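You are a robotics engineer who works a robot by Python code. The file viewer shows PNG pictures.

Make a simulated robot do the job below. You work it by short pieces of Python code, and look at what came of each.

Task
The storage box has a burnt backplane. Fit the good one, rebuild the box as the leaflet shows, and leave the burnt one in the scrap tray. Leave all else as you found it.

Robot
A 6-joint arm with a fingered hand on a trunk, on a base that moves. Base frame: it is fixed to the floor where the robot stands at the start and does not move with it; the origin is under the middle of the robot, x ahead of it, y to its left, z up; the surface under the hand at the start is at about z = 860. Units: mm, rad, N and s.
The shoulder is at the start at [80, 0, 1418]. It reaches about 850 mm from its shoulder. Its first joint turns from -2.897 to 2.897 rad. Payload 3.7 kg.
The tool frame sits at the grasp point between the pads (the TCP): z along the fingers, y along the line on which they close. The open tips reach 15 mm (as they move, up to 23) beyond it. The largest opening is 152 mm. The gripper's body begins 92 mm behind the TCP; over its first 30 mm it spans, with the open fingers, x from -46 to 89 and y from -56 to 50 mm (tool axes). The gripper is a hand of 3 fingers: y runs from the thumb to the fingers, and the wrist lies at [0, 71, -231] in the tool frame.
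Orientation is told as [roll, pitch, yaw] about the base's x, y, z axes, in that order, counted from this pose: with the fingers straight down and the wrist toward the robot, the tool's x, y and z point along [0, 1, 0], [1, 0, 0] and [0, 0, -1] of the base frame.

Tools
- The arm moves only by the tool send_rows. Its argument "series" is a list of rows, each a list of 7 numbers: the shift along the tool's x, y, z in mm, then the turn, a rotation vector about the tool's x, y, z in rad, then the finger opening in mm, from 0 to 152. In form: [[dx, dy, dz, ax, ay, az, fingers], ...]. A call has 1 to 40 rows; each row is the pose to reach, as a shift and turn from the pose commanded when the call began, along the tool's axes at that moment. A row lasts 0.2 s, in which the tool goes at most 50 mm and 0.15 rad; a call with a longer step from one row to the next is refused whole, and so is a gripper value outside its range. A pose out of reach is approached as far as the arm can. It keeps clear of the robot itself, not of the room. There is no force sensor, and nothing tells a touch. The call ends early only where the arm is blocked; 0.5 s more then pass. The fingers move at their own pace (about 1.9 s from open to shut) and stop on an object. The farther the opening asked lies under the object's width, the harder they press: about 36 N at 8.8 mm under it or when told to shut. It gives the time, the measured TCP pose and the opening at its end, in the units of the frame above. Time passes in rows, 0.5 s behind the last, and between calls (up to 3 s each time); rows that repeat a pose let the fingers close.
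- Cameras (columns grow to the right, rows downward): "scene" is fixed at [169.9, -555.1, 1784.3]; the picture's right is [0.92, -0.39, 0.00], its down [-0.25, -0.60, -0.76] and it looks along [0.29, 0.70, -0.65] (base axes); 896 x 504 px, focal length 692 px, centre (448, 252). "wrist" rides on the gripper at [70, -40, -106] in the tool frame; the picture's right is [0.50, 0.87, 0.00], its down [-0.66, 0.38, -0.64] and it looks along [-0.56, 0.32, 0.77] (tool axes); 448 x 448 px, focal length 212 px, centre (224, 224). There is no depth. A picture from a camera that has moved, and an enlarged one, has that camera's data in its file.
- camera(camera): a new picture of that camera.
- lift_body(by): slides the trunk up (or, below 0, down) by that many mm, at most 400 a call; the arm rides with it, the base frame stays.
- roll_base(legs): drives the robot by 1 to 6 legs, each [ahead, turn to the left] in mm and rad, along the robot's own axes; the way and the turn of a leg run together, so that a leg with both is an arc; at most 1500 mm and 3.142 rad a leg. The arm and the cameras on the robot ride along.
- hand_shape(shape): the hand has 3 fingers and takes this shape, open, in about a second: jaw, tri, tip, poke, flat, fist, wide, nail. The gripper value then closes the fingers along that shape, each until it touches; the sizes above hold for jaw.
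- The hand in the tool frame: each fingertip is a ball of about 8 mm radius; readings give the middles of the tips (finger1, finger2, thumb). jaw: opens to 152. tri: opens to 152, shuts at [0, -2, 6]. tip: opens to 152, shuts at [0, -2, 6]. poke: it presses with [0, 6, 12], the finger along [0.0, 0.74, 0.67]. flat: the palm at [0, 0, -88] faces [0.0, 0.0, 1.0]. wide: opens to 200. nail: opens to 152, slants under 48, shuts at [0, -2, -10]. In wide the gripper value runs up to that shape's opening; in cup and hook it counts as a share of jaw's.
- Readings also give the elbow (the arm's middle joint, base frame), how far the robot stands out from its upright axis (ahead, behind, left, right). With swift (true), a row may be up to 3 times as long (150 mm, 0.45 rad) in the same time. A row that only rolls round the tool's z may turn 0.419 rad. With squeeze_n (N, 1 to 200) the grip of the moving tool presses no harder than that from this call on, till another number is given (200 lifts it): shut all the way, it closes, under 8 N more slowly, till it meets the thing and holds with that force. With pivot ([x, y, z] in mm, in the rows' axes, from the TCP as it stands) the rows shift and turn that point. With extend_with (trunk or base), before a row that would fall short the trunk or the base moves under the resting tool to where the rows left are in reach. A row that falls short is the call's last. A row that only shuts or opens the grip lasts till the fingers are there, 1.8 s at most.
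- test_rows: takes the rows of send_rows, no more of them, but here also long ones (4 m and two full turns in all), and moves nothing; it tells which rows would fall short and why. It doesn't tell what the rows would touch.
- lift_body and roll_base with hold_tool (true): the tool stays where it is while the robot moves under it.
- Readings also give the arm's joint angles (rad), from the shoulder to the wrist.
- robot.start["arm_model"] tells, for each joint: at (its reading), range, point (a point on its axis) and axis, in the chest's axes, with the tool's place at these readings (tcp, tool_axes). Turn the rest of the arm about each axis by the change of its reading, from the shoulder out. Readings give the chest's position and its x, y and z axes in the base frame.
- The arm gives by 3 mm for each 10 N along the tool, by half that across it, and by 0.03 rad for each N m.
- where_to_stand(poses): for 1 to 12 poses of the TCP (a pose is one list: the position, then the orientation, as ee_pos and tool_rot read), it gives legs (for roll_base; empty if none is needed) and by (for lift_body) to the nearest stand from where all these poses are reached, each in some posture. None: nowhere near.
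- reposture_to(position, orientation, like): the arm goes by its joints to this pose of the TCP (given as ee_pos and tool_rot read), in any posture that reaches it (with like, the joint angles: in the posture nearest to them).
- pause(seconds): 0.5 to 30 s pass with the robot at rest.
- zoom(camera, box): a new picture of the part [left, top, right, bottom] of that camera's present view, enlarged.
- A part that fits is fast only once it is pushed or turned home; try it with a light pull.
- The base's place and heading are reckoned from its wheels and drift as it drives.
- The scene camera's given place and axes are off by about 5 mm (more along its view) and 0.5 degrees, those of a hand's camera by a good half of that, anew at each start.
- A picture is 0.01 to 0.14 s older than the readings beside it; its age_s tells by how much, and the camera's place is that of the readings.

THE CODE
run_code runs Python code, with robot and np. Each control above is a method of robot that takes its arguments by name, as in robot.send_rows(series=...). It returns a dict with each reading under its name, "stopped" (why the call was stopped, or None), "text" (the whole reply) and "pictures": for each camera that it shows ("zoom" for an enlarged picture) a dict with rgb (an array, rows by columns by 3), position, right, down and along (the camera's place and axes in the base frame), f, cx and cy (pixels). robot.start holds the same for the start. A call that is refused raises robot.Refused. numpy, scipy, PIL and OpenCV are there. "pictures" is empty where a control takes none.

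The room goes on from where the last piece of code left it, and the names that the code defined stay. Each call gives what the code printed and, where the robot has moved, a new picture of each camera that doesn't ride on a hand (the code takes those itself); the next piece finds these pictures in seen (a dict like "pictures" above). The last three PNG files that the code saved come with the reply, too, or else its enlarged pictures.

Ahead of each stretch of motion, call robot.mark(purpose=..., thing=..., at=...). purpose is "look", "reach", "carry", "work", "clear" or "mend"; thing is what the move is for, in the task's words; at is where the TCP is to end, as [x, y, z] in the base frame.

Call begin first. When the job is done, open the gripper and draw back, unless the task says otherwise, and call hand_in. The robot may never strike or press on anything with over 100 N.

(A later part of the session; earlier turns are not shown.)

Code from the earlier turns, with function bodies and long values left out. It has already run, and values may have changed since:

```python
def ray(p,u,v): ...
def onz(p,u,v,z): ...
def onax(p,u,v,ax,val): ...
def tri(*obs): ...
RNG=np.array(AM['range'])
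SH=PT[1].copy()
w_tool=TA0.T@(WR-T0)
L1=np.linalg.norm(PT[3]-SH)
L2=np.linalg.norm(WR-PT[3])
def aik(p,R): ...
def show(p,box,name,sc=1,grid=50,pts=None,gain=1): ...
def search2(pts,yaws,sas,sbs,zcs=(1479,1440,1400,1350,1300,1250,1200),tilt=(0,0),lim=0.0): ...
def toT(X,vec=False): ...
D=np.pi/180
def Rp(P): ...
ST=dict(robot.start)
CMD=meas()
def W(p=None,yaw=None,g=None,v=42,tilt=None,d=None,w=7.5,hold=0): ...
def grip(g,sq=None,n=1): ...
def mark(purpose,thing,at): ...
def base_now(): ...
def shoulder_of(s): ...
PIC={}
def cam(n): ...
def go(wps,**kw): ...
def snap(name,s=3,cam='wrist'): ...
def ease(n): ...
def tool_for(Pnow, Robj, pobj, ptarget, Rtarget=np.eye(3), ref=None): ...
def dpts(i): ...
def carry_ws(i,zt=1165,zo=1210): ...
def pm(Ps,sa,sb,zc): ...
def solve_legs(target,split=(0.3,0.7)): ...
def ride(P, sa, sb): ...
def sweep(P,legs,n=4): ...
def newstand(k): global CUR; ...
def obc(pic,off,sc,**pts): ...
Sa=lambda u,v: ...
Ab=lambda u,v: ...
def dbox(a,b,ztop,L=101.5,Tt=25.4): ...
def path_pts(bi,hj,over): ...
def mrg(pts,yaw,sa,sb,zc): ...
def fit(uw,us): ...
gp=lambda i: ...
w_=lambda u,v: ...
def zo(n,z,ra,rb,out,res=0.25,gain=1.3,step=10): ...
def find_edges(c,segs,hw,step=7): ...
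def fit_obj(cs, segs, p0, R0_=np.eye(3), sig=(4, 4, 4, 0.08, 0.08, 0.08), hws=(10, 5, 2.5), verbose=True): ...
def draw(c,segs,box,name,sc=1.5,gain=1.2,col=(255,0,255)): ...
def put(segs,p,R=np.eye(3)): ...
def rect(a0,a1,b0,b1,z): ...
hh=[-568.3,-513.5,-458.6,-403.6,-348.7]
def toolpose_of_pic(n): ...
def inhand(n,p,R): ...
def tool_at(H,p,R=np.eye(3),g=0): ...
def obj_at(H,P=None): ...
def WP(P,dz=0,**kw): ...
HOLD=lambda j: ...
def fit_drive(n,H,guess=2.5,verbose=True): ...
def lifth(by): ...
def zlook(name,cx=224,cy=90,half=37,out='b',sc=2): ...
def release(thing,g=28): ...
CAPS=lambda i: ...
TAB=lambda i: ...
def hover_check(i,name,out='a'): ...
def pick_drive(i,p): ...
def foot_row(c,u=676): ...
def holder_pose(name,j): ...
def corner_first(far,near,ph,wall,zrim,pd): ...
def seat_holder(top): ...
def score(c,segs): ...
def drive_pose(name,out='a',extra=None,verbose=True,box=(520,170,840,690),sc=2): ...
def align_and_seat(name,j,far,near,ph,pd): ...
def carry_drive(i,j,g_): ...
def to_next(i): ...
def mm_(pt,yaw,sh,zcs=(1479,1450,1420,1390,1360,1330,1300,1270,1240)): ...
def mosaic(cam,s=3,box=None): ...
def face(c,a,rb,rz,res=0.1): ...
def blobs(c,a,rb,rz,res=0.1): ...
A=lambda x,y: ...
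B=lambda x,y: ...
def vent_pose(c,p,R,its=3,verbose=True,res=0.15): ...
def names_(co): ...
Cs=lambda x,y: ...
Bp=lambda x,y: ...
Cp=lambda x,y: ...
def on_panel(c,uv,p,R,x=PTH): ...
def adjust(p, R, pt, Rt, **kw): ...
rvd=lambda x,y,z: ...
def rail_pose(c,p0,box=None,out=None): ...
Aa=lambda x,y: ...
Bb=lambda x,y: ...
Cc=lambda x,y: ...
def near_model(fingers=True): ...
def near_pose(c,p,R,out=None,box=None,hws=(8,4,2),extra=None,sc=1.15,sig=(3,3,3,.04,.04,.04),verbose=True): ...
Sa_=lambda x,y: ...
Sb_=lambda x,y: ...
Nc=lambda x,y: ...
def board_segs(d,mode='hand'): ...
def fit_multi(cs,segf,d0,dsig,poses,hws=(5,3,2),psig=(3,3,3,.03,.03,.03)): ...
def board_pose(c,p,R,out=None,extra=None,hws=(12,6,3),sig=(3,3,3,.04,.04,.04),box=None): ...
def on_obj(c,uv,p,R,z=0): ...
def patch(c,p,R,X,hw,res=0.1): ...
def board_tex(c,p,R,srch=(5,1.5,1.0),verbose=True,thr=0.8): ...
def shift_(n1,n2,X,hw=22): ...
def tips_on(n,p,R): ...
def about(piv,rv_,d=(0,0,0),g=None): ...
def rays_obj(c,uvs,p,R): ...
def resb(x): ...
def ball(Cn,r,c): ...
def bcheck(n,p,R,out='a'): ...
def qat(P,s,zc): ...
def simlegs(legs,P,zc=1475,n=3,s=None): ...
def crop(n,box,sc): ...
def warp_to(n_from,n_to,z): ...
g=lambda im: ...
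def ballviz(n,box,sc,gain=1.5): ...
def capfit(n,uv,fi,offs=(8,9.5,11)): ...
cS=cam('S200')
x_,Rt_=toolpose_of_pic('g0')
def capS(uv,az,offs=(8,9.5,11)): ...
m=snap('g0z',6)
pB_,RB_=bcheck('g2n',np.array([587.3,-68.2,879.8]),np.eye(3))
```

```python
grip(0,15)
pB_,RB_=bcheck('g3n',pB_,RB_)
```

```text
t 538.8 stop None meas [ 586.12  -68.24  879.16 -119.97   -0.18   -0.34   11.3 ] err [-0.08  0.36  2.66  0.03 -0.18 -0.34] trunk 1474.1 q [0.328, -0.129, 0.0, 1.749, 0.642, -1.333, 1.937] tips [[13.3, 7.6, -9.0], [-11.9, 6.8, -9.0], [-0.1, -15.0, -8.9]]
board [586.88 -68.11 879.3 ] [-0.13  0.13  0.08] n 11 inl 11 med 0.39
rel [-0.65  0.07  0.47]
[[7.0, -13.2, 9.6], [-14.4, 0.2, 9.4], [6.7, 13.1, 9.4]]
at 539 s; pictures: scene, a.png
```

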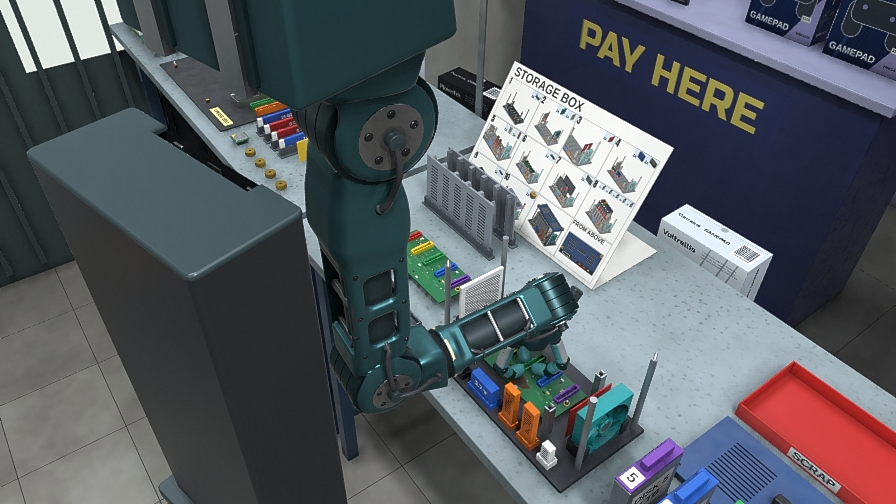

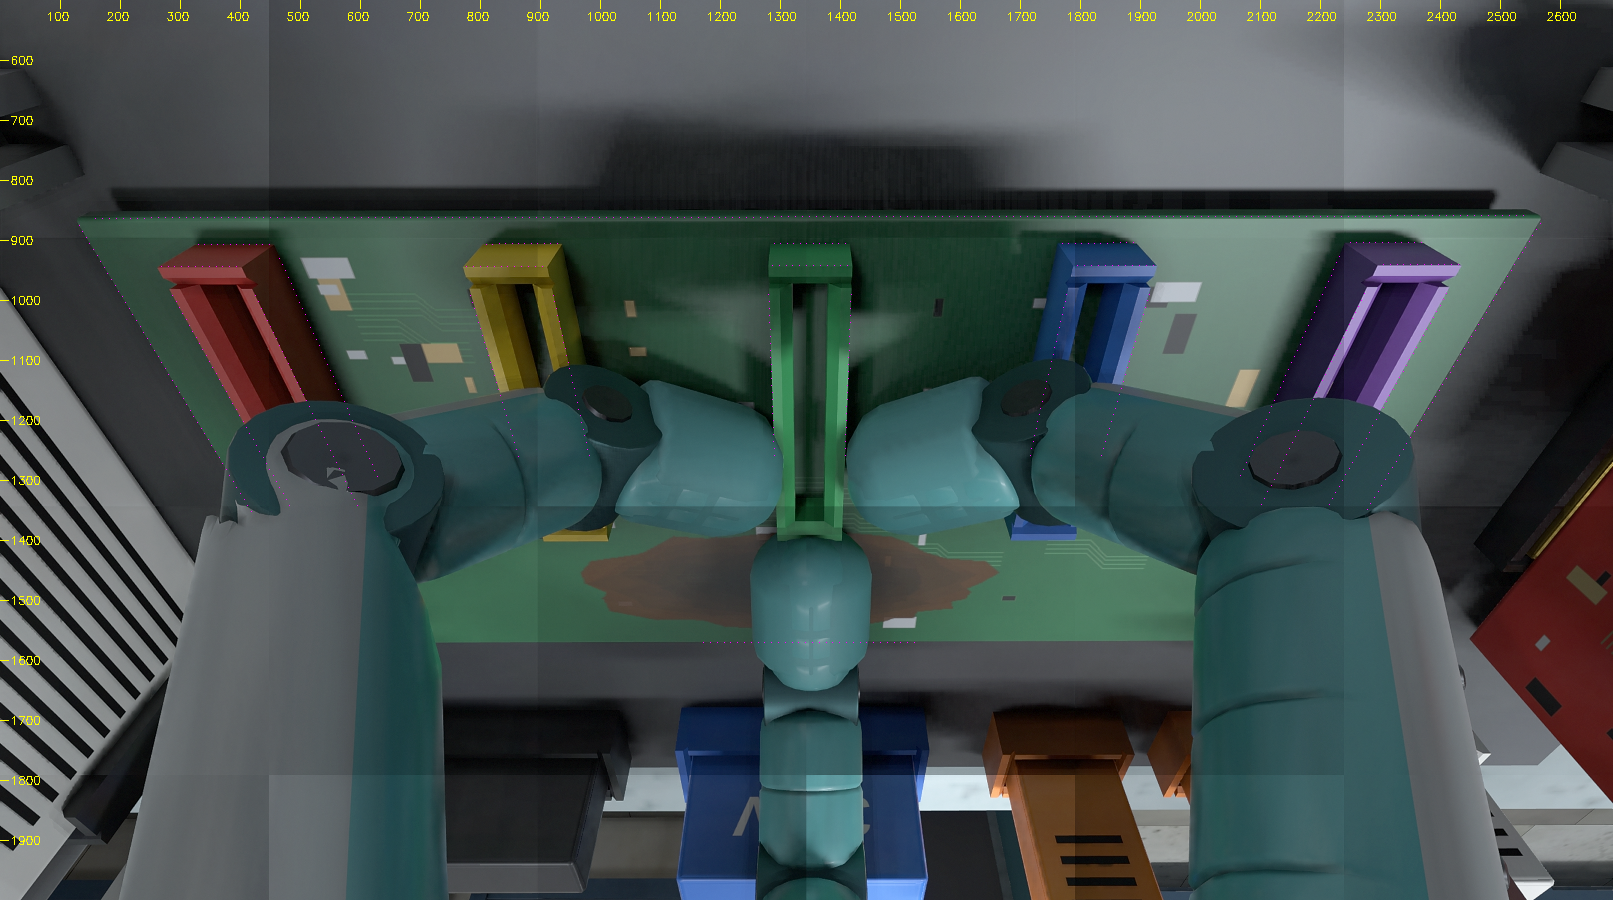

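```python
mark('carry','burnt backplane',[586.2,-68.6,884])
go([W(hold=2),W([586.2,-68.6,884],v=2)],smooth=1)
pB_,RB_=bcheck('g4n',pB_+[0,0,3],RB_)
```

```text
rows 7 min margin 0.65 at row 6 [ 586.2  -68.6  884.  -120. ] q [0.33, -0.12, 0.0, 1.76, 0.64, -1.36, 1.95] max dq 0.01
t 540.6 stop None meas [ 583.17  -67.75  883.5  -119.97    0.01    0.26    8.6 ] err [-3.03  0.85 -0.5   0.03  0.01  0.26] trunk 1474.0 q [0.33, -0.131, 0.0, 1.768, 0.641, -1.356, 1.951] tips [[13.5, 7.8, -9.0], [-7.9, 4.1, -11.7], [0.6, -13.9, -8.6]]
board [588.09 -68.   883.09] [0.11 3.92 0.07] n 13 inl 12 med 0.49
rel [-4.82  0.13  0.47]
[[2.3, -13.4, 9.6], [-14.5, 0.6, 11.2], [2.1, 11.9, 9.2]]
at 541 s; pictures: scene, a.png
```

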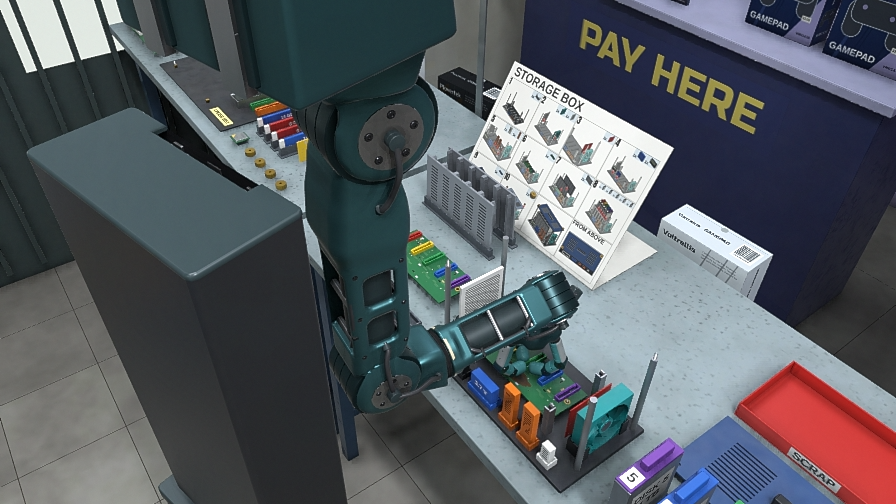

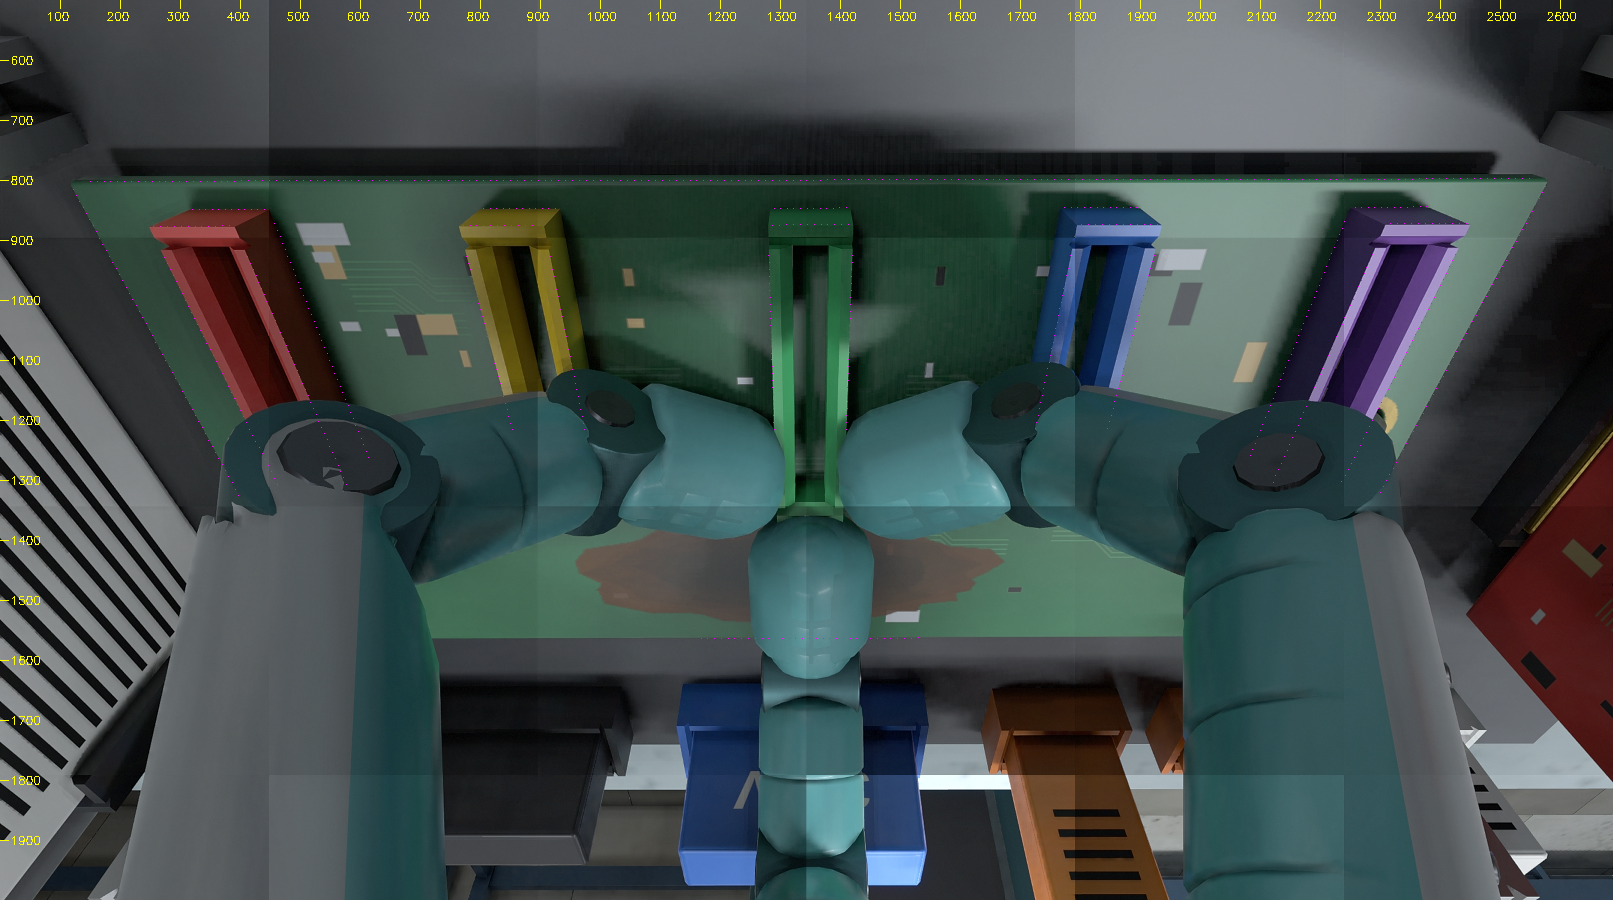

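```python
cz=cam('g0z')
print(tri((cz,700+497/1.1,850+1024/1.1),(cS,1400+130/3.5,930+603/3.5)))
print(tri((cz,700+905/1.1,850+1024/1.1),(cS,1400+342/3.5,930+818/3.5)))
m=snap('S201',3,'scene');show(m,(1380,960,1780,1260),'a',sc=3.5,grid=50,gain=1.3)
```

```text
(array([508.28, -41.05, 912.63]), array([0.14, 0.14]))
(array([508.44, -91.78, 912.67]), array([0.26, 0.26]))
at 541 s; pictures: a.png
```

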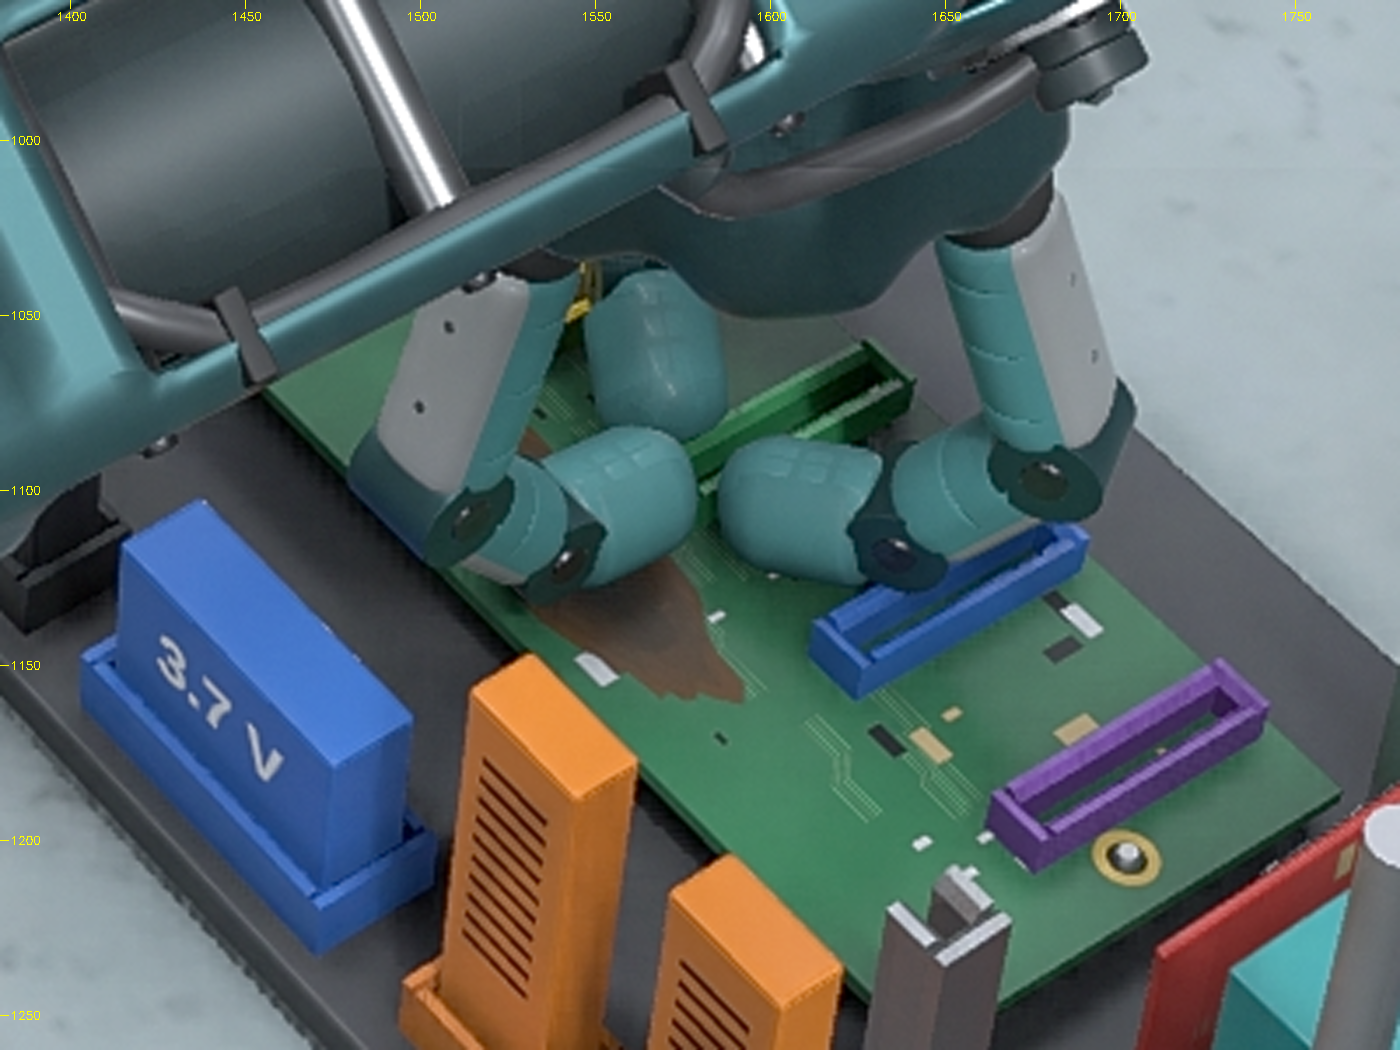

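```python
mark('mend','burnt backplane',[581.6,-68.6,877.4])
go([W([584,-68.6,878],v=3)],smooth=1)
grip(20)
go([W([581.6,-68.6,877.4],v=3)],smooth=.6)
grip(5,28,2)
pB_,RB_=bcheck('g5n',np.array([587.6,-68.1,879.4]),np.eye(3))
```

```text
rows 4 min margin 0.65 at row 0 [ 585.83  -68.6   883.   -120.  ] q [0.33, -0.12, 0.0, 1.76, 0.64, -1.35, 1.95] max dq 0.01
t 541.8 stop None meas [ 583.42  -68.15  880.04 -120.03   -0.19   -0.27    8.3 ] err [-0.58  0.45  2.04 -0.03 -0.19 -0.27] trunk 1474.1 q [0.328, -0.134, 0.0, 1.758, 0.641, -1.337, 1.939] tips [[13.5, 7.8, -9.0], [-7.9, 4.1, -11.7], [0.6, -13.9, -8.6]]
t 543.0 stop None meas [ 583.53  -67.64  879.08 -119.96   -0.19   -0.23   20.5 ] err [-0.47  0.96  1.08  0.04 -0.19 -0.23] trunk 1474.1 q [0.328, -0.134, 0.0, 1.754, 0.642, -1.335, 1.937] tips [[17.3, 9.9, -10.2], [-12.3, 6.6, -10.5], [0.0, -20.0, -9.9]]
rows 2 min margin 0.67 at row 0 [ 582.8  -68.6  877.7 -120. ] q [0.33, -0.13, 0.0, 1.75, 0.65, -1.34, 1.93] max dq 0.00
t 543.8 stop None meas [ 582.84  -68.49  879.22 -119.96   -0.23   -0.27   21.  ] err [ 1.24  0.11  1.82  0.04 -0.23 -0.27] trunk 1474.1 q [0.332, -0.138, 0.0, 1.758, 0.642, -1.337, 1.934] tips [[18.3, 11.0, -10.1], [-12.3, 6.6, -10.5], [0.6, -19.9, -8.6]]
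t 544.7 stop None meas [ 582.95  -68.96  879.34 -119.98   -0.38   -0.44   10.1 ] err [ 1.35 -0.36  1.94  0.02 -0.38 -0.44] trunk 1474.1 q [0.33, -0.14, 0.0, 1.761, 0.639, -1.333, 1.934] tips [[12.1, 7.3, -9.8], [-7.8, 3.5, -10.9], [-0.3, -14.7, -9.5]]
board [587.98 -68.78 879.36] [-0.05  0.08  0.04] n 12 inl 12 med 0.45
rel [-5.2  -0.08  0.07]
[[1.5, -12.4, 10.0], [-13.8, 0.9, 10.9], [1.8, 12.9, 9.5]]
at 545 s; pictures: scene, a.png
```

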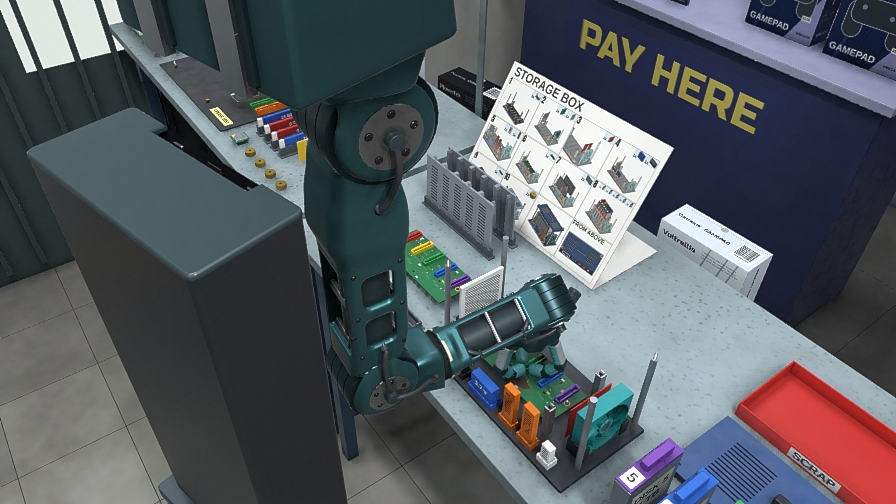

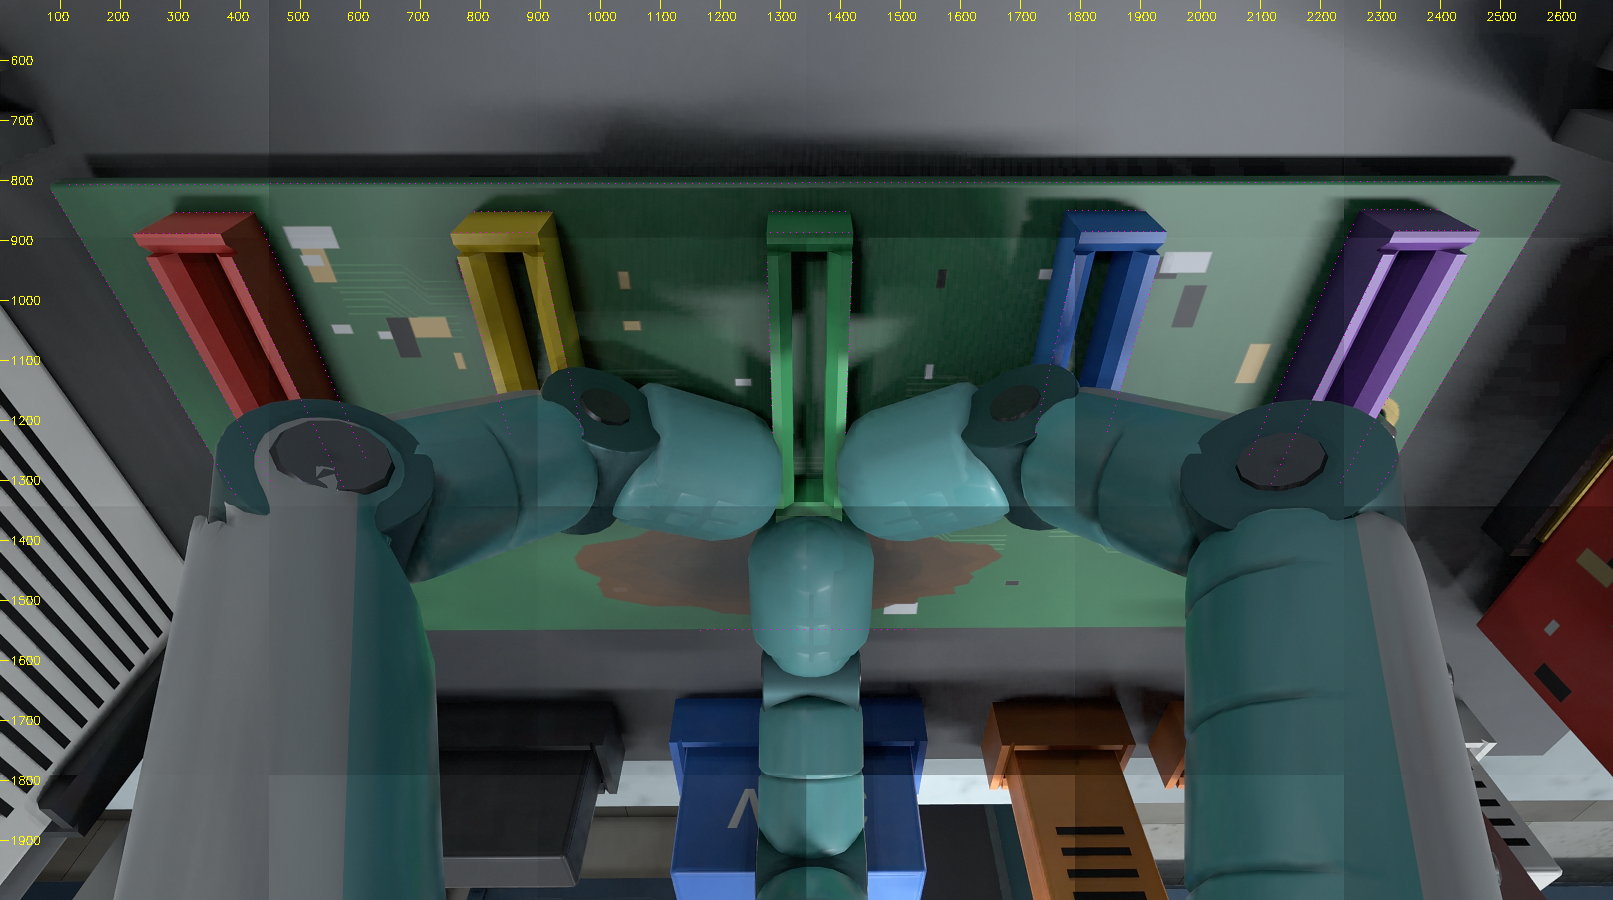

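```python
mark('carry','burnt backplane',[582,-68.6,884])
go([W([582,-68.6,884],v=2)],smooth=1)
pB_,RB_=bcheck('g6n',pB_+[0,0,4],RB_)
```

```text
rows 5 min margin 0.65 at row 4 [ 582.   -68.6  884.  -120. ] q [0.33, -0.14, 0.0, 1.78, 0.64, -1.36, 1.95] max dq 0.01
t 546.0 stop None meas [ 579.05  -68.26  884.64 -120.     -0.04    0.13    8.  ] err [-2.95  0.34  0.64  0.   -0.04  0.13] trunk 1476.3 q [0.333, -0.143, 0.0, 1.78, 0.641, -1.356, 1.948] tips [[12.9, 6.7, -9.4], [-5.5, 3.1, -12.5], [0.1, -14.1, -8.7]]
board [586.86 -68.49 884.15] [-0.08  5.43  0.12] n 14 inl 11 med 0.47
rel [-7.48  0.25  0.36]
[[-0.6, -12.0, 9.7], [-14.9, 0.3, 11.5], [-1.2, 12.4, 9.0]]
at 546 s; pictures: scene, a.png
```

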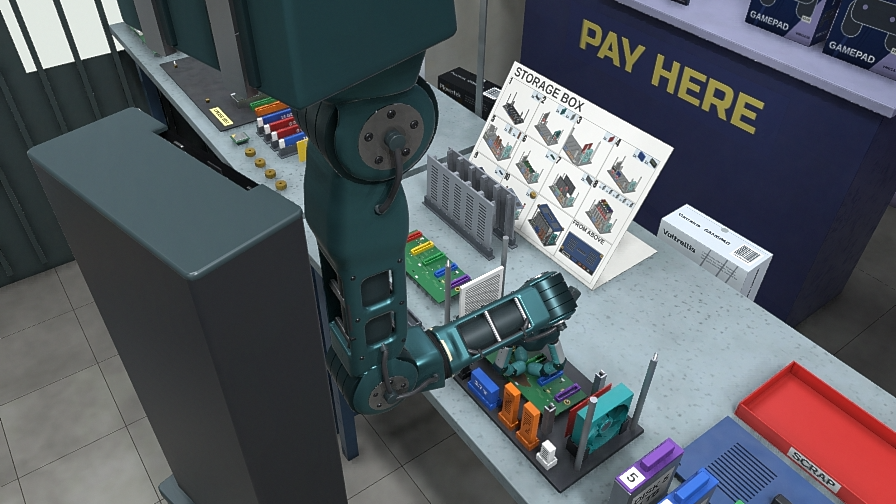

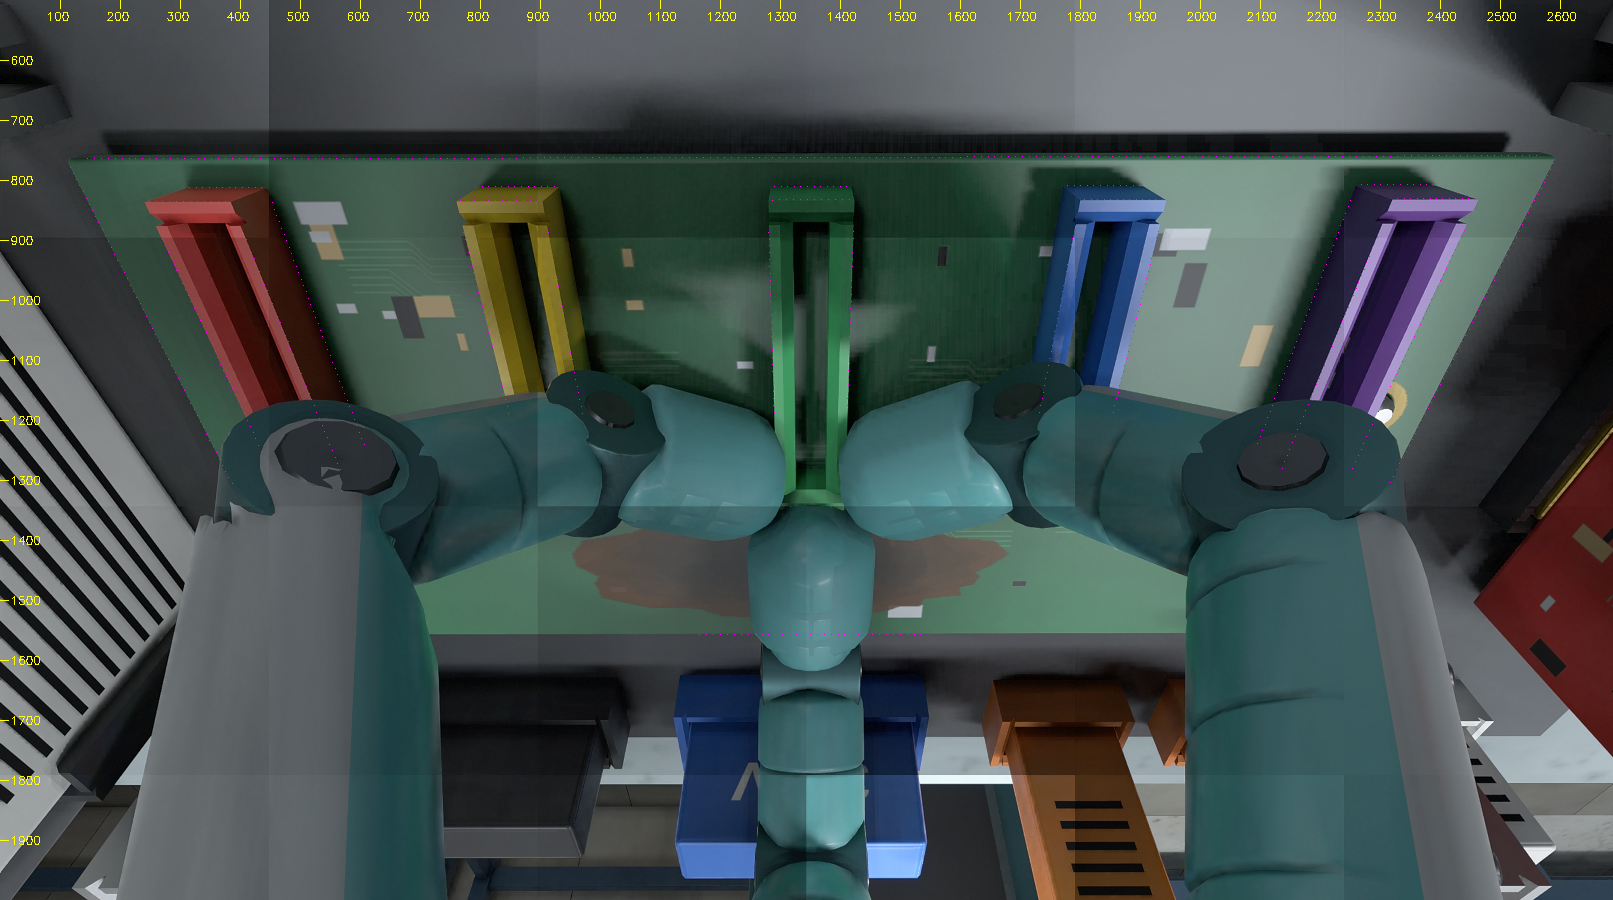

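```python
mark('carry','burnt backplane',[583,-68.6,896])
go([W([583,-68.6,896],v=2.5)],smooth=1)
pB_,RB_=bcheck('g7n',pB_+[1,0,11],rvd(0,7,0))
```

```text
rows 6 min margin 0.62 at row 5 [ 583.   -68.6  896.  -120. ] q [0.33, -0.13, 0.0, 1.81, 0.64, -1.39, 1.97] max dq 0.01
t 547.7 stop None meas [ 580.82  -67.12  897.67 -119.96   -0.04    0.2     8.  ] err [-2.18  1.48  1.67  0.04 -0.04  0.2 ] trunk 1476.4 q [0.328, -0.14, 0.0, 1.824, 0.634, -1.393, 1.981] tips [[12.9, 6.7, -9.4], [-5.5, 3.1, -12.5], [-0.1, -14.1, -10.7]]
board [588.63 -67.36 896.97] [0.57 3.26 0.43] n 14 inl 12 med 0.51
rel [-7.58  0.25  0.43]
[[-0.4, -11.9, 9.9], [-14.5, 0.5, 12.2], [-1.1, 12.6, 10.9]]
at 548 s; pictures: scene, a.png
```

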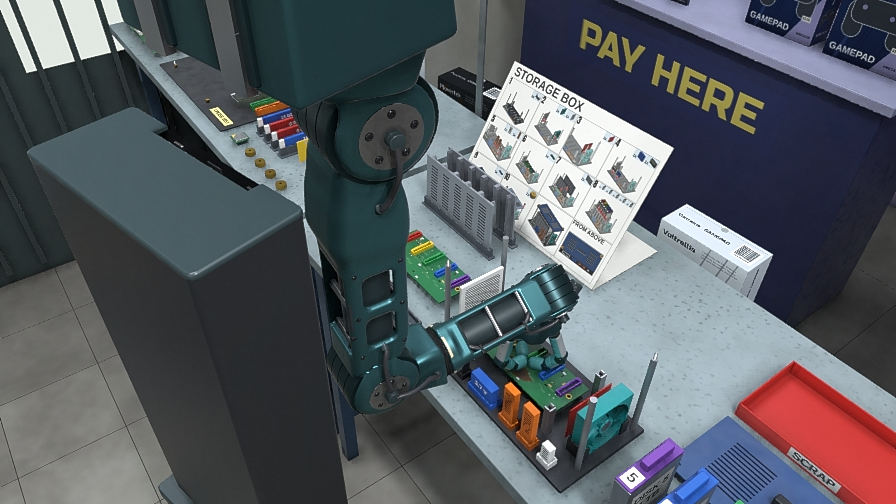

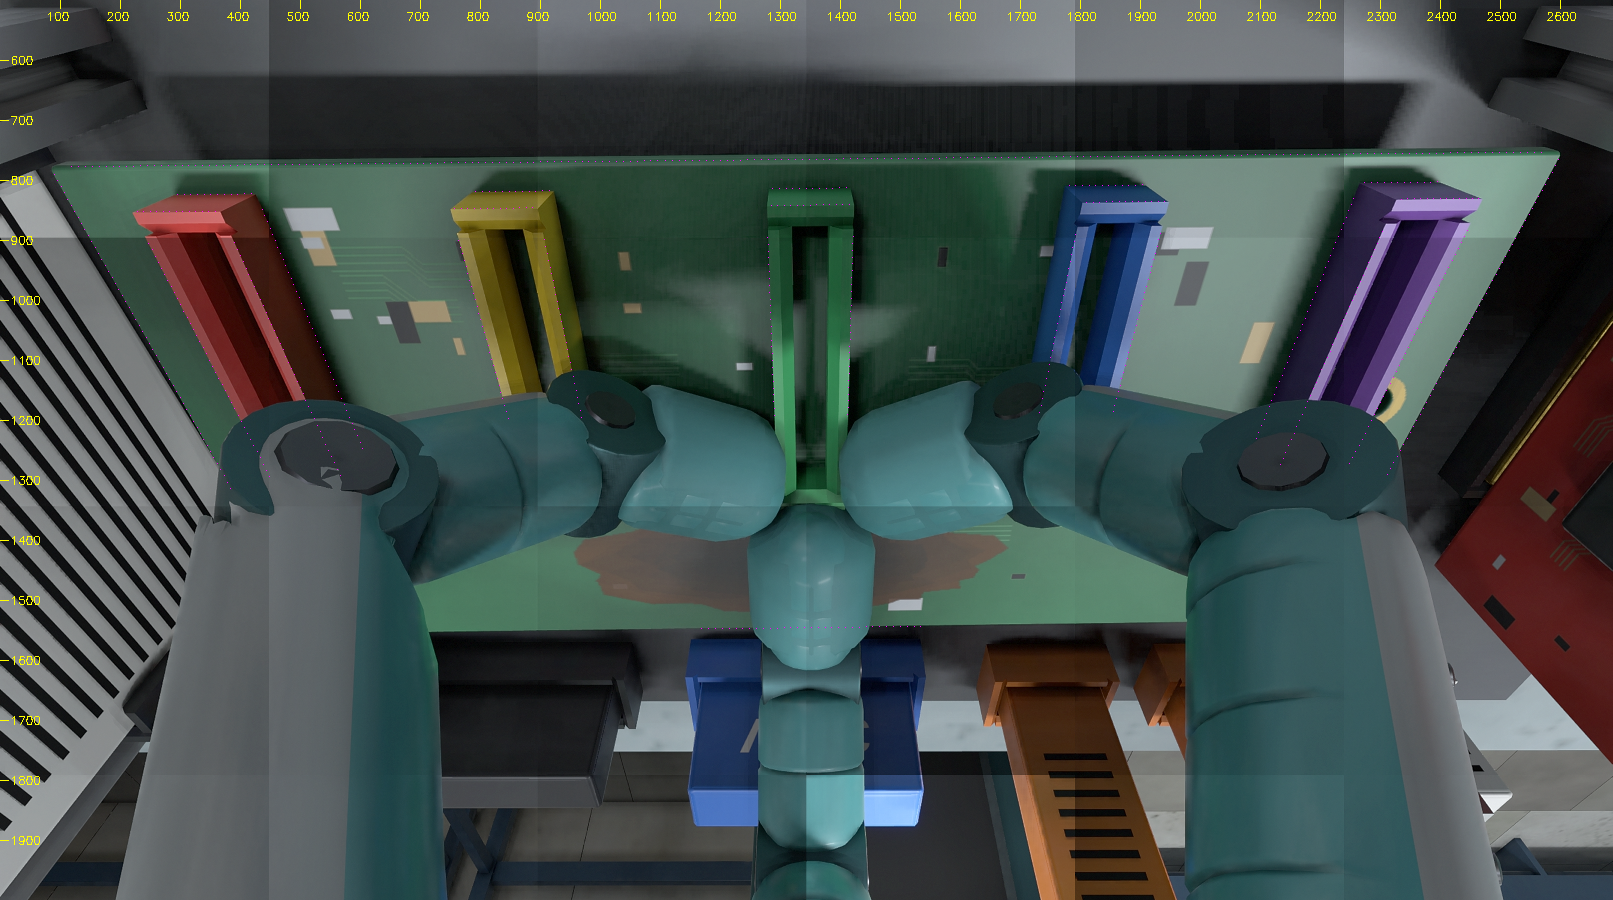

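```python
HB=inhand('g7n',pB_,RB_);print(HB[0],L1,L2,RNG)
search2([(866,-432,868),(866,-432,935)],[-110,-115,-120,-125,-130],range(260,361,20),range(-400,-99,50))
cS=cam('S201')
show(PIC['S201'],(2000,950,2688,1512),'a',sc=2,grid=100,gain=1.1)
```

```text
[ 6.69 -3.57  0.4 ] 343.13491515728913 264.01191261001844 [[-2.86  2.86]
 [-1.15  2.16]
 [ 0.    0.  ]
 [ 0.03  2.57]
 [-2.86  2.86]
 [-2.01  0.96]
 [-3.    3.  ]]
              -400 |          -350 |          -300 |          -250 |          -200 |          -150 |          -100
 260  0.31 -130  0 |  0.21 -130  0 |  0.08 -130  0 |               |               |               |              
 280  0.43 -130  0 |  0.38 -130  1 |  0.26 -130  0 |  0.09 -130  0 |               |               |              
 300  0.47 -130  0 |  0.42 -130  1 |  0.35 -130  0 |  0.27 -130  0 |  0.04 -130  0 |               |              
 320  0.50 -130  1 |  0.47 -130  1 |  0.39 -130  0 |  0.33 -130  0 |  0.22 -130  0 |               |              
 340  0.58 -130  1 |  0.48 -130  0 |  0.41 -130  1 |  0.35 -130  0 |  0.28 -130  0 |  0.12 -130  0 |              
 360  0.58 -130  0 |  0.54 -130  1 |  0.48 -130  1 |  0.39 -130  1 |  0.30 -130  0 |  0.21 -130  1 |
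at 548 s; pictures: a.png
```

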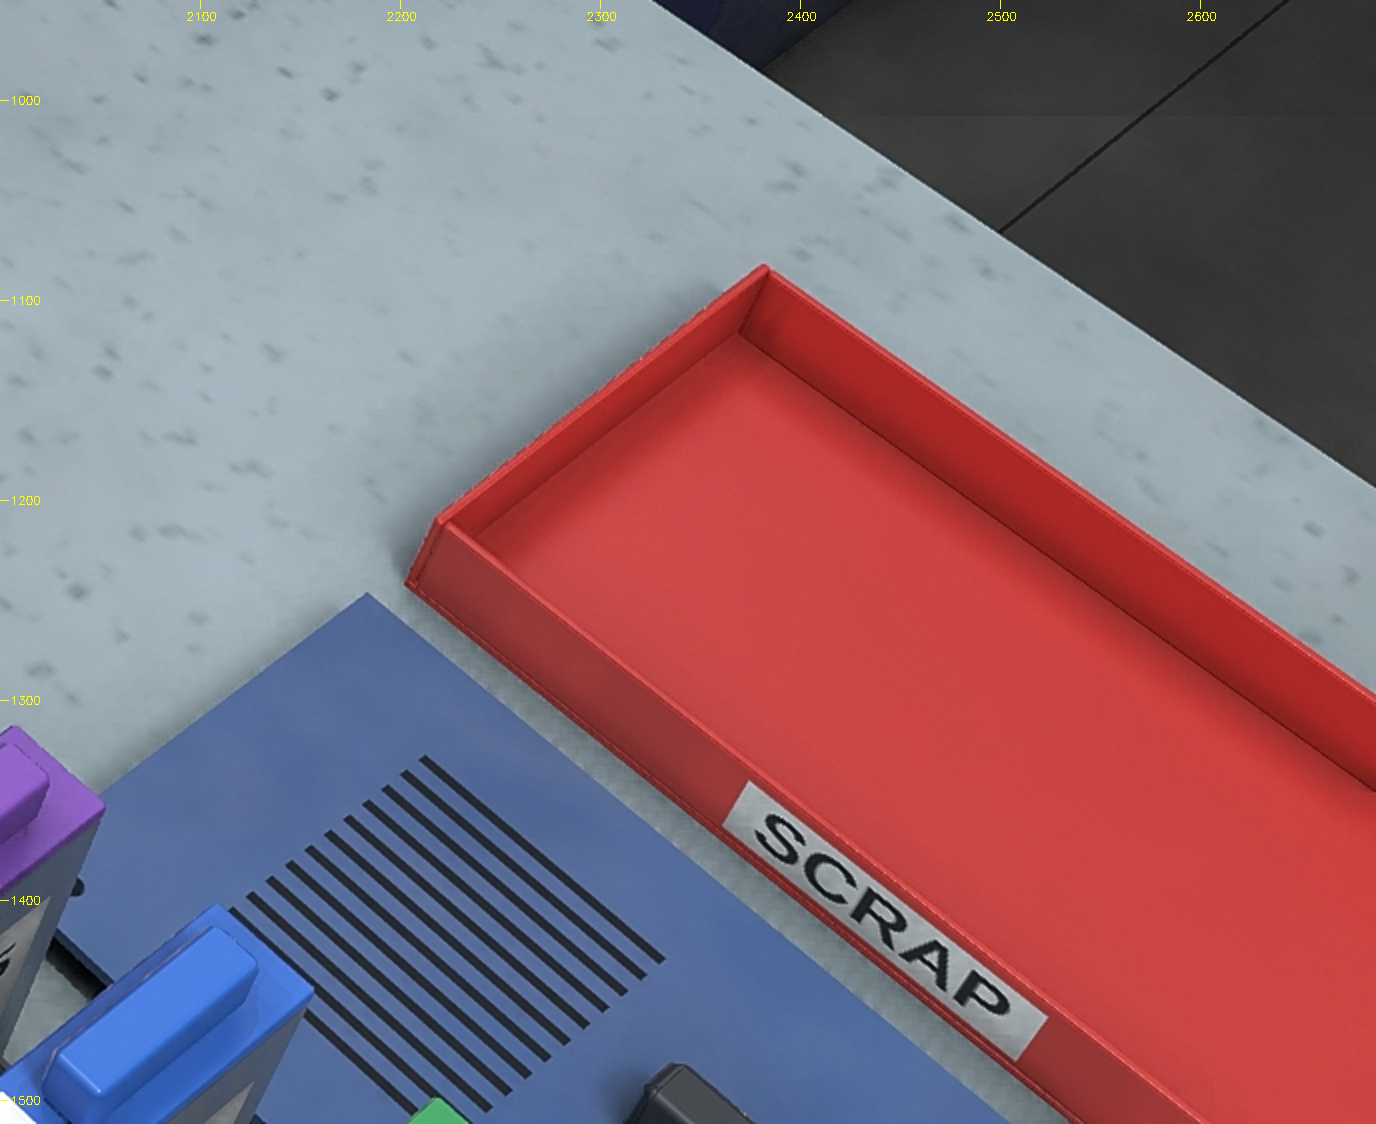

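```python
print({k:v for k,v in ST.items() if k not in('text',)})
def armpts(P,sh,zc):
    S_=np.array([sh[0],sh[1],zc+SH[2]]);w=P[:3]+Rp(P)@w_tool;d=w-S_;n=np.linalg.norm(d);u=d/n
    x=(L1**2+n*n-L2**2)/(2*n);h=np.sqrt(max(L1**2-x*x,0));v=np.array([0,0,-1.])+u*u[2];v/=np.linalg.norm(v)
    return S_,S_+u*x+v*h,w
print(SH,[x.round() for x in armpts(CMD,shoulder_of(base_now()),1476)],toT(ST['elbow']) if 'elbow' in ST else '')
OBS={'NL':(529,73,1052),'FR':(647.5,-251,1052),'NR':(528,-251,1039),'FL':(648,73,1039)}
for j in range(5):
    for a_ in (500,537,575): OBS['drv%d_%d'%(j,a_)]=(a_,hh[j],1025)
def segd(A,B,X):
    t=np.clip((X-A)@(B-A)/((B-A)@(B-A)),0,1);return np.linalg.norm(A+t*(B-A)-X)
def clr(P,sh,zc):
    S_,E,w=armpts(P,sh,zc);o=[(min(segd(S_,E,np.array(X,float)),segd(E,w,np.array(X,float))),k) for k,X in OBS.items()]
    return E.round(),round(min(o)[0]),min(o)[1]
for sh in ((300,-250),(320,-200),(335,-197),(320,-230),(340,-170),(300,-200)):
    for zc in (1400,1360,1330,1300):
        P=np.array([864,-432,868,-126,0,-3.3,5.]);q,m=aik(P[:3]-[sh[0]-80,sh[1],zc],Rp(P))
        P2=P+[0,0,70,0,0,0,0];q2,m2=aik(P2[:3]-[sh[0]-80,sh[1],zc],Rp(P))
        if q is not None: print(sh,zc,round(m,2),round(m2,2),q.round(2),clr(P,sh,zc))
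```

```text
{'stopped': None, 't': 547.7, 'ee_pos': [578.5, 72.6, 898.1], 'tool_rot': [-0.002, -0.001, -1.852], 'finger_gap': 8.0, 'shape': 'nail', 'fingertips': [[12.9, 6.7, -9.4], [-5.5, 3.1, -12.5], [-0.1, -14.1, -10.7]], 'joint angles': [0.328, -0.14, 0.0, 1.824, 0.634, -1.393, 1.981], 'elbow': [296.5, -34.5, 1131.7], 'trunk travel left (down, up)': [-836.0, 4.0], 'robot x, y, heading': [235.3, -71.8, 0.484], 'stands out': [474.0, 268.0, 304.0, 304.0], 'chest position': [237.6, -68.9, 1476.4], 'chest axes': [[0.8881, 0.4597, -0.0001], [-0.4597, 0.8881, 0.0], [0.0001, 0.0001, 1.0]], 'pictures': {'scene': {'position': array([ 169.9, -555.1, 1784.3]), 'right': array([ 0.92, -0.39,  0.  ]), 'down': array([-0.25, -0.6 , -0.76]), 'along': array([ 0.29,  0.7 , -0.65]), 'f': 692.4, 'cx': 448.0, 'cy': 252.0, 'age_s': 0.028, 'rgb': array([[[ 51,  69,  73],
        [ 51,  69,  73],
        [ 49,  68,  71],
        ...,
        [ 26,  32,  59],
        [ 27,  32,  62],
        [ 29,  31,  62]],

       [[ 46,  65,  69],
        [ 47,  66,  70],
        [ 51,  69,  73],
        ...,
        [ 25,  33,  59],
        [ 24,  32,  60],
        [ 25,  32,  60]],

       [[ 52,  72,  76],
        [ 50,  69,  74],
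        [ 51,  69,  74],
        ...,
        [ 18,  27,  50],
        [ 20,  29,  53],
        [ 22,  31,  56]],

       ...,

       [[ 35,  37,  38],
        [ 35,  36,  37],
        [ 36,  37,  37],
        ...,
        [213,  65,  62],
        [214,  65,  63],
        [214,  65,  63]],

       [[ 36,  38,  39],
        [ 36,  37,  38],
        [ 37,  36,  38],
        ...,
        [214,  65,  62],
        [214,  65,  63],
        [214,  65,  63]],

       [[ 37,  39,  41],
        [ 35,  37,  38],
        [ 37,  37,  39],
        ...,
        [214,  65,  62],
        [214,  65,  62],
        [215,  65,  62]]], shape=(504, 896, 3), dtype=uint8)}, 'wrist': {'position': array([ 421.5,  452.6, 1174.3]), 'right': array([ 0.87,  0.5 , -0.  ]), 'down': array([ 0.38, -0.66,  0.64]), 'along': array([ 0.32, -0.56, -0.76]), 'f': 212.4, 'cx': 224.0, 'cy': 224.0, 'age_s': 0.045, 'rgb': array([[[128, 129, 125],
        [128, 128, 124],
        [126, 127, 123],
        ...,
        [144, 162, 169],
        [145, 163, 170],
        [143, 161, 168]],

       [[130, 130, 126],
        [129, 129, 125],
        [127, 128, 124],
        ...,
        [145, 162, 169],
        [144, 162, 168],
        [144, 161, 168]],

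       [[128, 129, 125],
        [129, 130, 126],
        [129, 130, 126],
        ...,
        [147, 164, 171],
        [145, 162, 169],
        [145, 162, 168]],

       ...,

       [[135, 139, 135],
        [ 77,  83,  81],
        [ 52,  61,  60],
        ...,
        [ 36,  50,  52],
        [ 41,  54,  56],
        [ 45,  58,  60]],

       [[ 66,  76,  74],
        [ 41,  53,  53],
        [ 35,  51,  51],
        ...,
        [ 33,  47,  49],
        [ 38,  52,  54],
        [ 43,  56,  58]],

       [[ 36,  51,  53],
        [ 35,  52,  54],
        [ 32,  52,  53],
        ...,
        [ 32,  47,  48],
        [ 33,  47,  49],
        [ 41,  55,  56]]], shape=(448, 448, 3), dtype=uint8)}}, 'arm_model': {'at': [-0.7025, 1.35525, 0.0, 0.03997, 0.45937, -1.92772, 0.7463], 'range': [[-2.86234, 2.86234], [-1.15192, 2.16421], [0.0, 0.0], [0.03491, 2.56563], [-2.86234, 2.86234], [-2.00713, 0.95993], [-3.00197, 3.00197]], 'point': [[79.9, -0.2, 98.3], [79.9, -0.2, 0.1], [156.3, 64.4, -21.8], [340.1, 220.1, -38.7], [398.4, 269.4, -87.8], [532.1, 382.6, -118.9], [487.1, 382.6, -172.5]], 'axis': [[0.0, 0.0001, -1.0], [0.6461, -0.7632, -0.0001], [0.0, 0.0, 0.0], [0.6461, -0.7632, -0.0001], [0.7515, 0.6362, -0.1746], [0.5201, -0.7341, -0.4366], [-0.643, 0.0, -0.7659]], 'slides': [False, False, False, False, False, False, False], 'tcp': [461.4, 382.6, -349.4], 'tool_axes': [[-0.0001, 1.0, 0.0001], [1.0, 0.0001, -0.0002], [-0.0002, 0.0001, -1.0]]}, "joints allow a turn about the tool's z of": [0.698, -0.873]}
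[79.9 -0.2  0.1] [array([ 292., -106., 1476.]), array([ 285., -106., 1133.]), array([ 548., -130., 1127.])] [ 282.98 -103.91 1131.7 ]
(300, -250) 1300 0.09 0.29 [ 0.44  0.97  0.    0.57  0.72 -1.39  1.67] (array([ 573., -378., 1137.]), 111, 'drv3_575')
(320, -200) 1300 0.03 0.23 [ 0.53  1.03  0.    0.44  0.74 -1.4   1.55] (array([ 588., -358., 1156.]), 131, 'drv4_575')
(335, -197) 1330 0.03 0.26 [ 0.55  0.99  0.    0.43  0.74 -1.37  1.49] (array([ 594., -356., 1171.]), 146, 'drv4_575')
(335, -197) 1300 0.14 0.31 [ 0.55  0.93  0.    0.67  0.73 -1.5   1.61] (array([ 586., -351., 1124.]), 100, 'drv4_575')
(320, -230) 1330 0.06 0.3 [ 0.49  0.95  0.    0.52  0.74 -1.36  1.57] (array([ 583., -369., 1159.]), 132, 'drv3_575')
(320, -230) 1300 0.17 0.34 [ 0.49  0.91  0.    0.71  0.72 -1.48  1.68] (array([ 577., -366., 1118.]), 94, 'drv4_575')
(340, -170) 1300 0.04 0.24 [ 0.6   1.02  0.    0.47  0.74 -1.45  1.51] (array([ 596., -344., 1152.]), 128, 'drv4_575')
at 548 s; pictures: none, as the robot has not moved
```

```python
print('leg foot',onz(cS,1055,1375,0))
legsT=[[8,-1.04],[68,-0.05]]
s1=simlegs(legsT,np.array([790,-270,1075,-122,0,-2,5.]),1476)
sh=shoulder_of(s1)
for zc in (1335,1320,1305):
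  for z in (940,900,868):
    P=np.array([864,-432,z,-126,0,-3.3,5.]);q,m=qat(P,s1,zc);print(zc,z,round(m,2),clr(P,sh,zc))
for f in np.linspace(0,1,5):
    P=np.array([790,-270,1075,-122,0,-2,5.])*(1-f)+f*np.array([864,-432,1085,-126,0,-3.3,5.]);q,m=qat(P,s1,1476);print(P.round(),round(m,2),clr(P,sh,1476))
Ps=go([W([582,-68.6,965],v=16),W([640,-68.6,985],v=22),W([735,-75,1005],v=25),W([775,-170,1045],v=25),W([790,-270,1075],yaw=-122,tilt=(0,-2),v=25)],dry=True,smooth=2.5)
for P in Ps[::3]: print(P.round(),clr(P,shoulder_of(base_now()),1476))
```

```text
leg foot [496.2  478.77   0.  ]
[ 217. -125.] -6 [ 297. -134.] [ 0.31  0.66  0.    1.34  0.72 -1.78  1.94] 0.23
[ 220. -126.] -26 [ 292. -161.] [-0.09  0.64  0.    1.37  0.71 -1.76  1.99] 0.25
[ 222. -128.] -46 [ 278. -185.] [-0.5   0.66  0.    1.34  0.69 -1.71  2.02] 0.29
[ 238. -144.] -47 [ 293. -202.] [-0.54  0.6   0.    1.45  0.69 -1.74  2.07] 0.27
[ 253. -161.] -48 [ 307. -220.] [-0.58  0.55  0.    1.55  0.68 -1.76  2.12] 0.25
[ 268. -177.] -49 [ 321. -237.] [-0.63  0.5   0.    1.64  0.67 -1.77  2.17] 0.23
1335 940 0.33 (array([ 575., -369., 1146.]), 122, 'drv4_575')
1335 900 0.2 (array([ 575., -368., 1145.]), 122, 'drv4_575')
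1335 868 0.08 (array([ 581., -371., 1155.]), 128, 'drv3_575')
1320 940 0.37 (array([ 577., -369., 1133.]), 110, 'drv4_575')
1320 900 0.25 (array([ 575., -368., 1129.]), 106, 'drv4_575')
1320 868 0.14 (array([ 577., -369., 1133.]), 110, 'drv3_575')
1305 940 0.34 (array([ 578., -370., 1121.]), 98, 'drv4_575')
1305 900 0.3 (array([ 575., -368., 1115.]), 92, 'drv4_575')
1305 868 0.19 (array([ 575., -368., 1115.]), 93, 'drv4_575')
[ 790. -270. 1075. -122.    0.   -2.    5.] 0.23 (array([ 511., -279., 1193.]), 157, 'NR')
[ 808. -310. 1078. -123.    0.   -2.    5.] 0.25 (array([ 526., -299., 1208.]), 176, 'NR')
[ 827. -351. 1080. -124.    0.   -3.    5.] 0.28 (array([ 542., -321., 1227.]), 201, 'NR')
[ 846. -392. 1082. -125.    0.   -3.    5.] 0.32 (array([ 558., -344., 1252.]), 228, 'drv4_575')
[ 864. -432. 1085. -126.    0.   -3.    5.] 0.34 (array([ 576., -369., 1287.]), 263, 'drv4_575')
rows 23 min margin 0.23 at row 22 [ 790. -270. 1075. -122.] q [0.7, 0.7, 0.0, 1.26, 0.73, -1.78, 1.88] max dq 0.08
every row is in reach
fingertips at the last pose, as now bent (base frame): [[837.0, -85.0, 1086.0], [821.0, -75.0, 1087.0], [832.0, -61.0, 1086.0]]
[ 583.  -69.  899. -120.    0.    0.    5.] (array([ 285., -106., 1133.]), 153, 'NR')
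[ 582.  -69.  938. -120.    0.    0.    5.] (array([ 287., -106., 1133.]), 177, 'NR')
[ 607.  -69.  974. -120.    0.    0.    5.] (array([ 318., -108., 1134.]), 195, 'NR')
[ 671.  -71.  992. -120.    0.    0.    5.] (array([ 384., -113., 1146.]), 194, 'NR')
[ 734.  -85. 1008. -120.    0.    0.    5.] (array([ 445., -121., 1169.]), 193, 'NR')
[ 763. -142. 1033. -120.    0.    0.    5.] (array([ 480., -148., 1192.]), 189, 'NR')
[ 781. -208. 1056. -121.    0.   -1.    5.] (array([ 502., -182., 1215.]), 191, 'NR')
[ 789. -265. 1074. -122.    0.   -2.    5.] (array([ 514., -214., 1237.]), 202, 'NR')
at 548 s; pictures: scene
```

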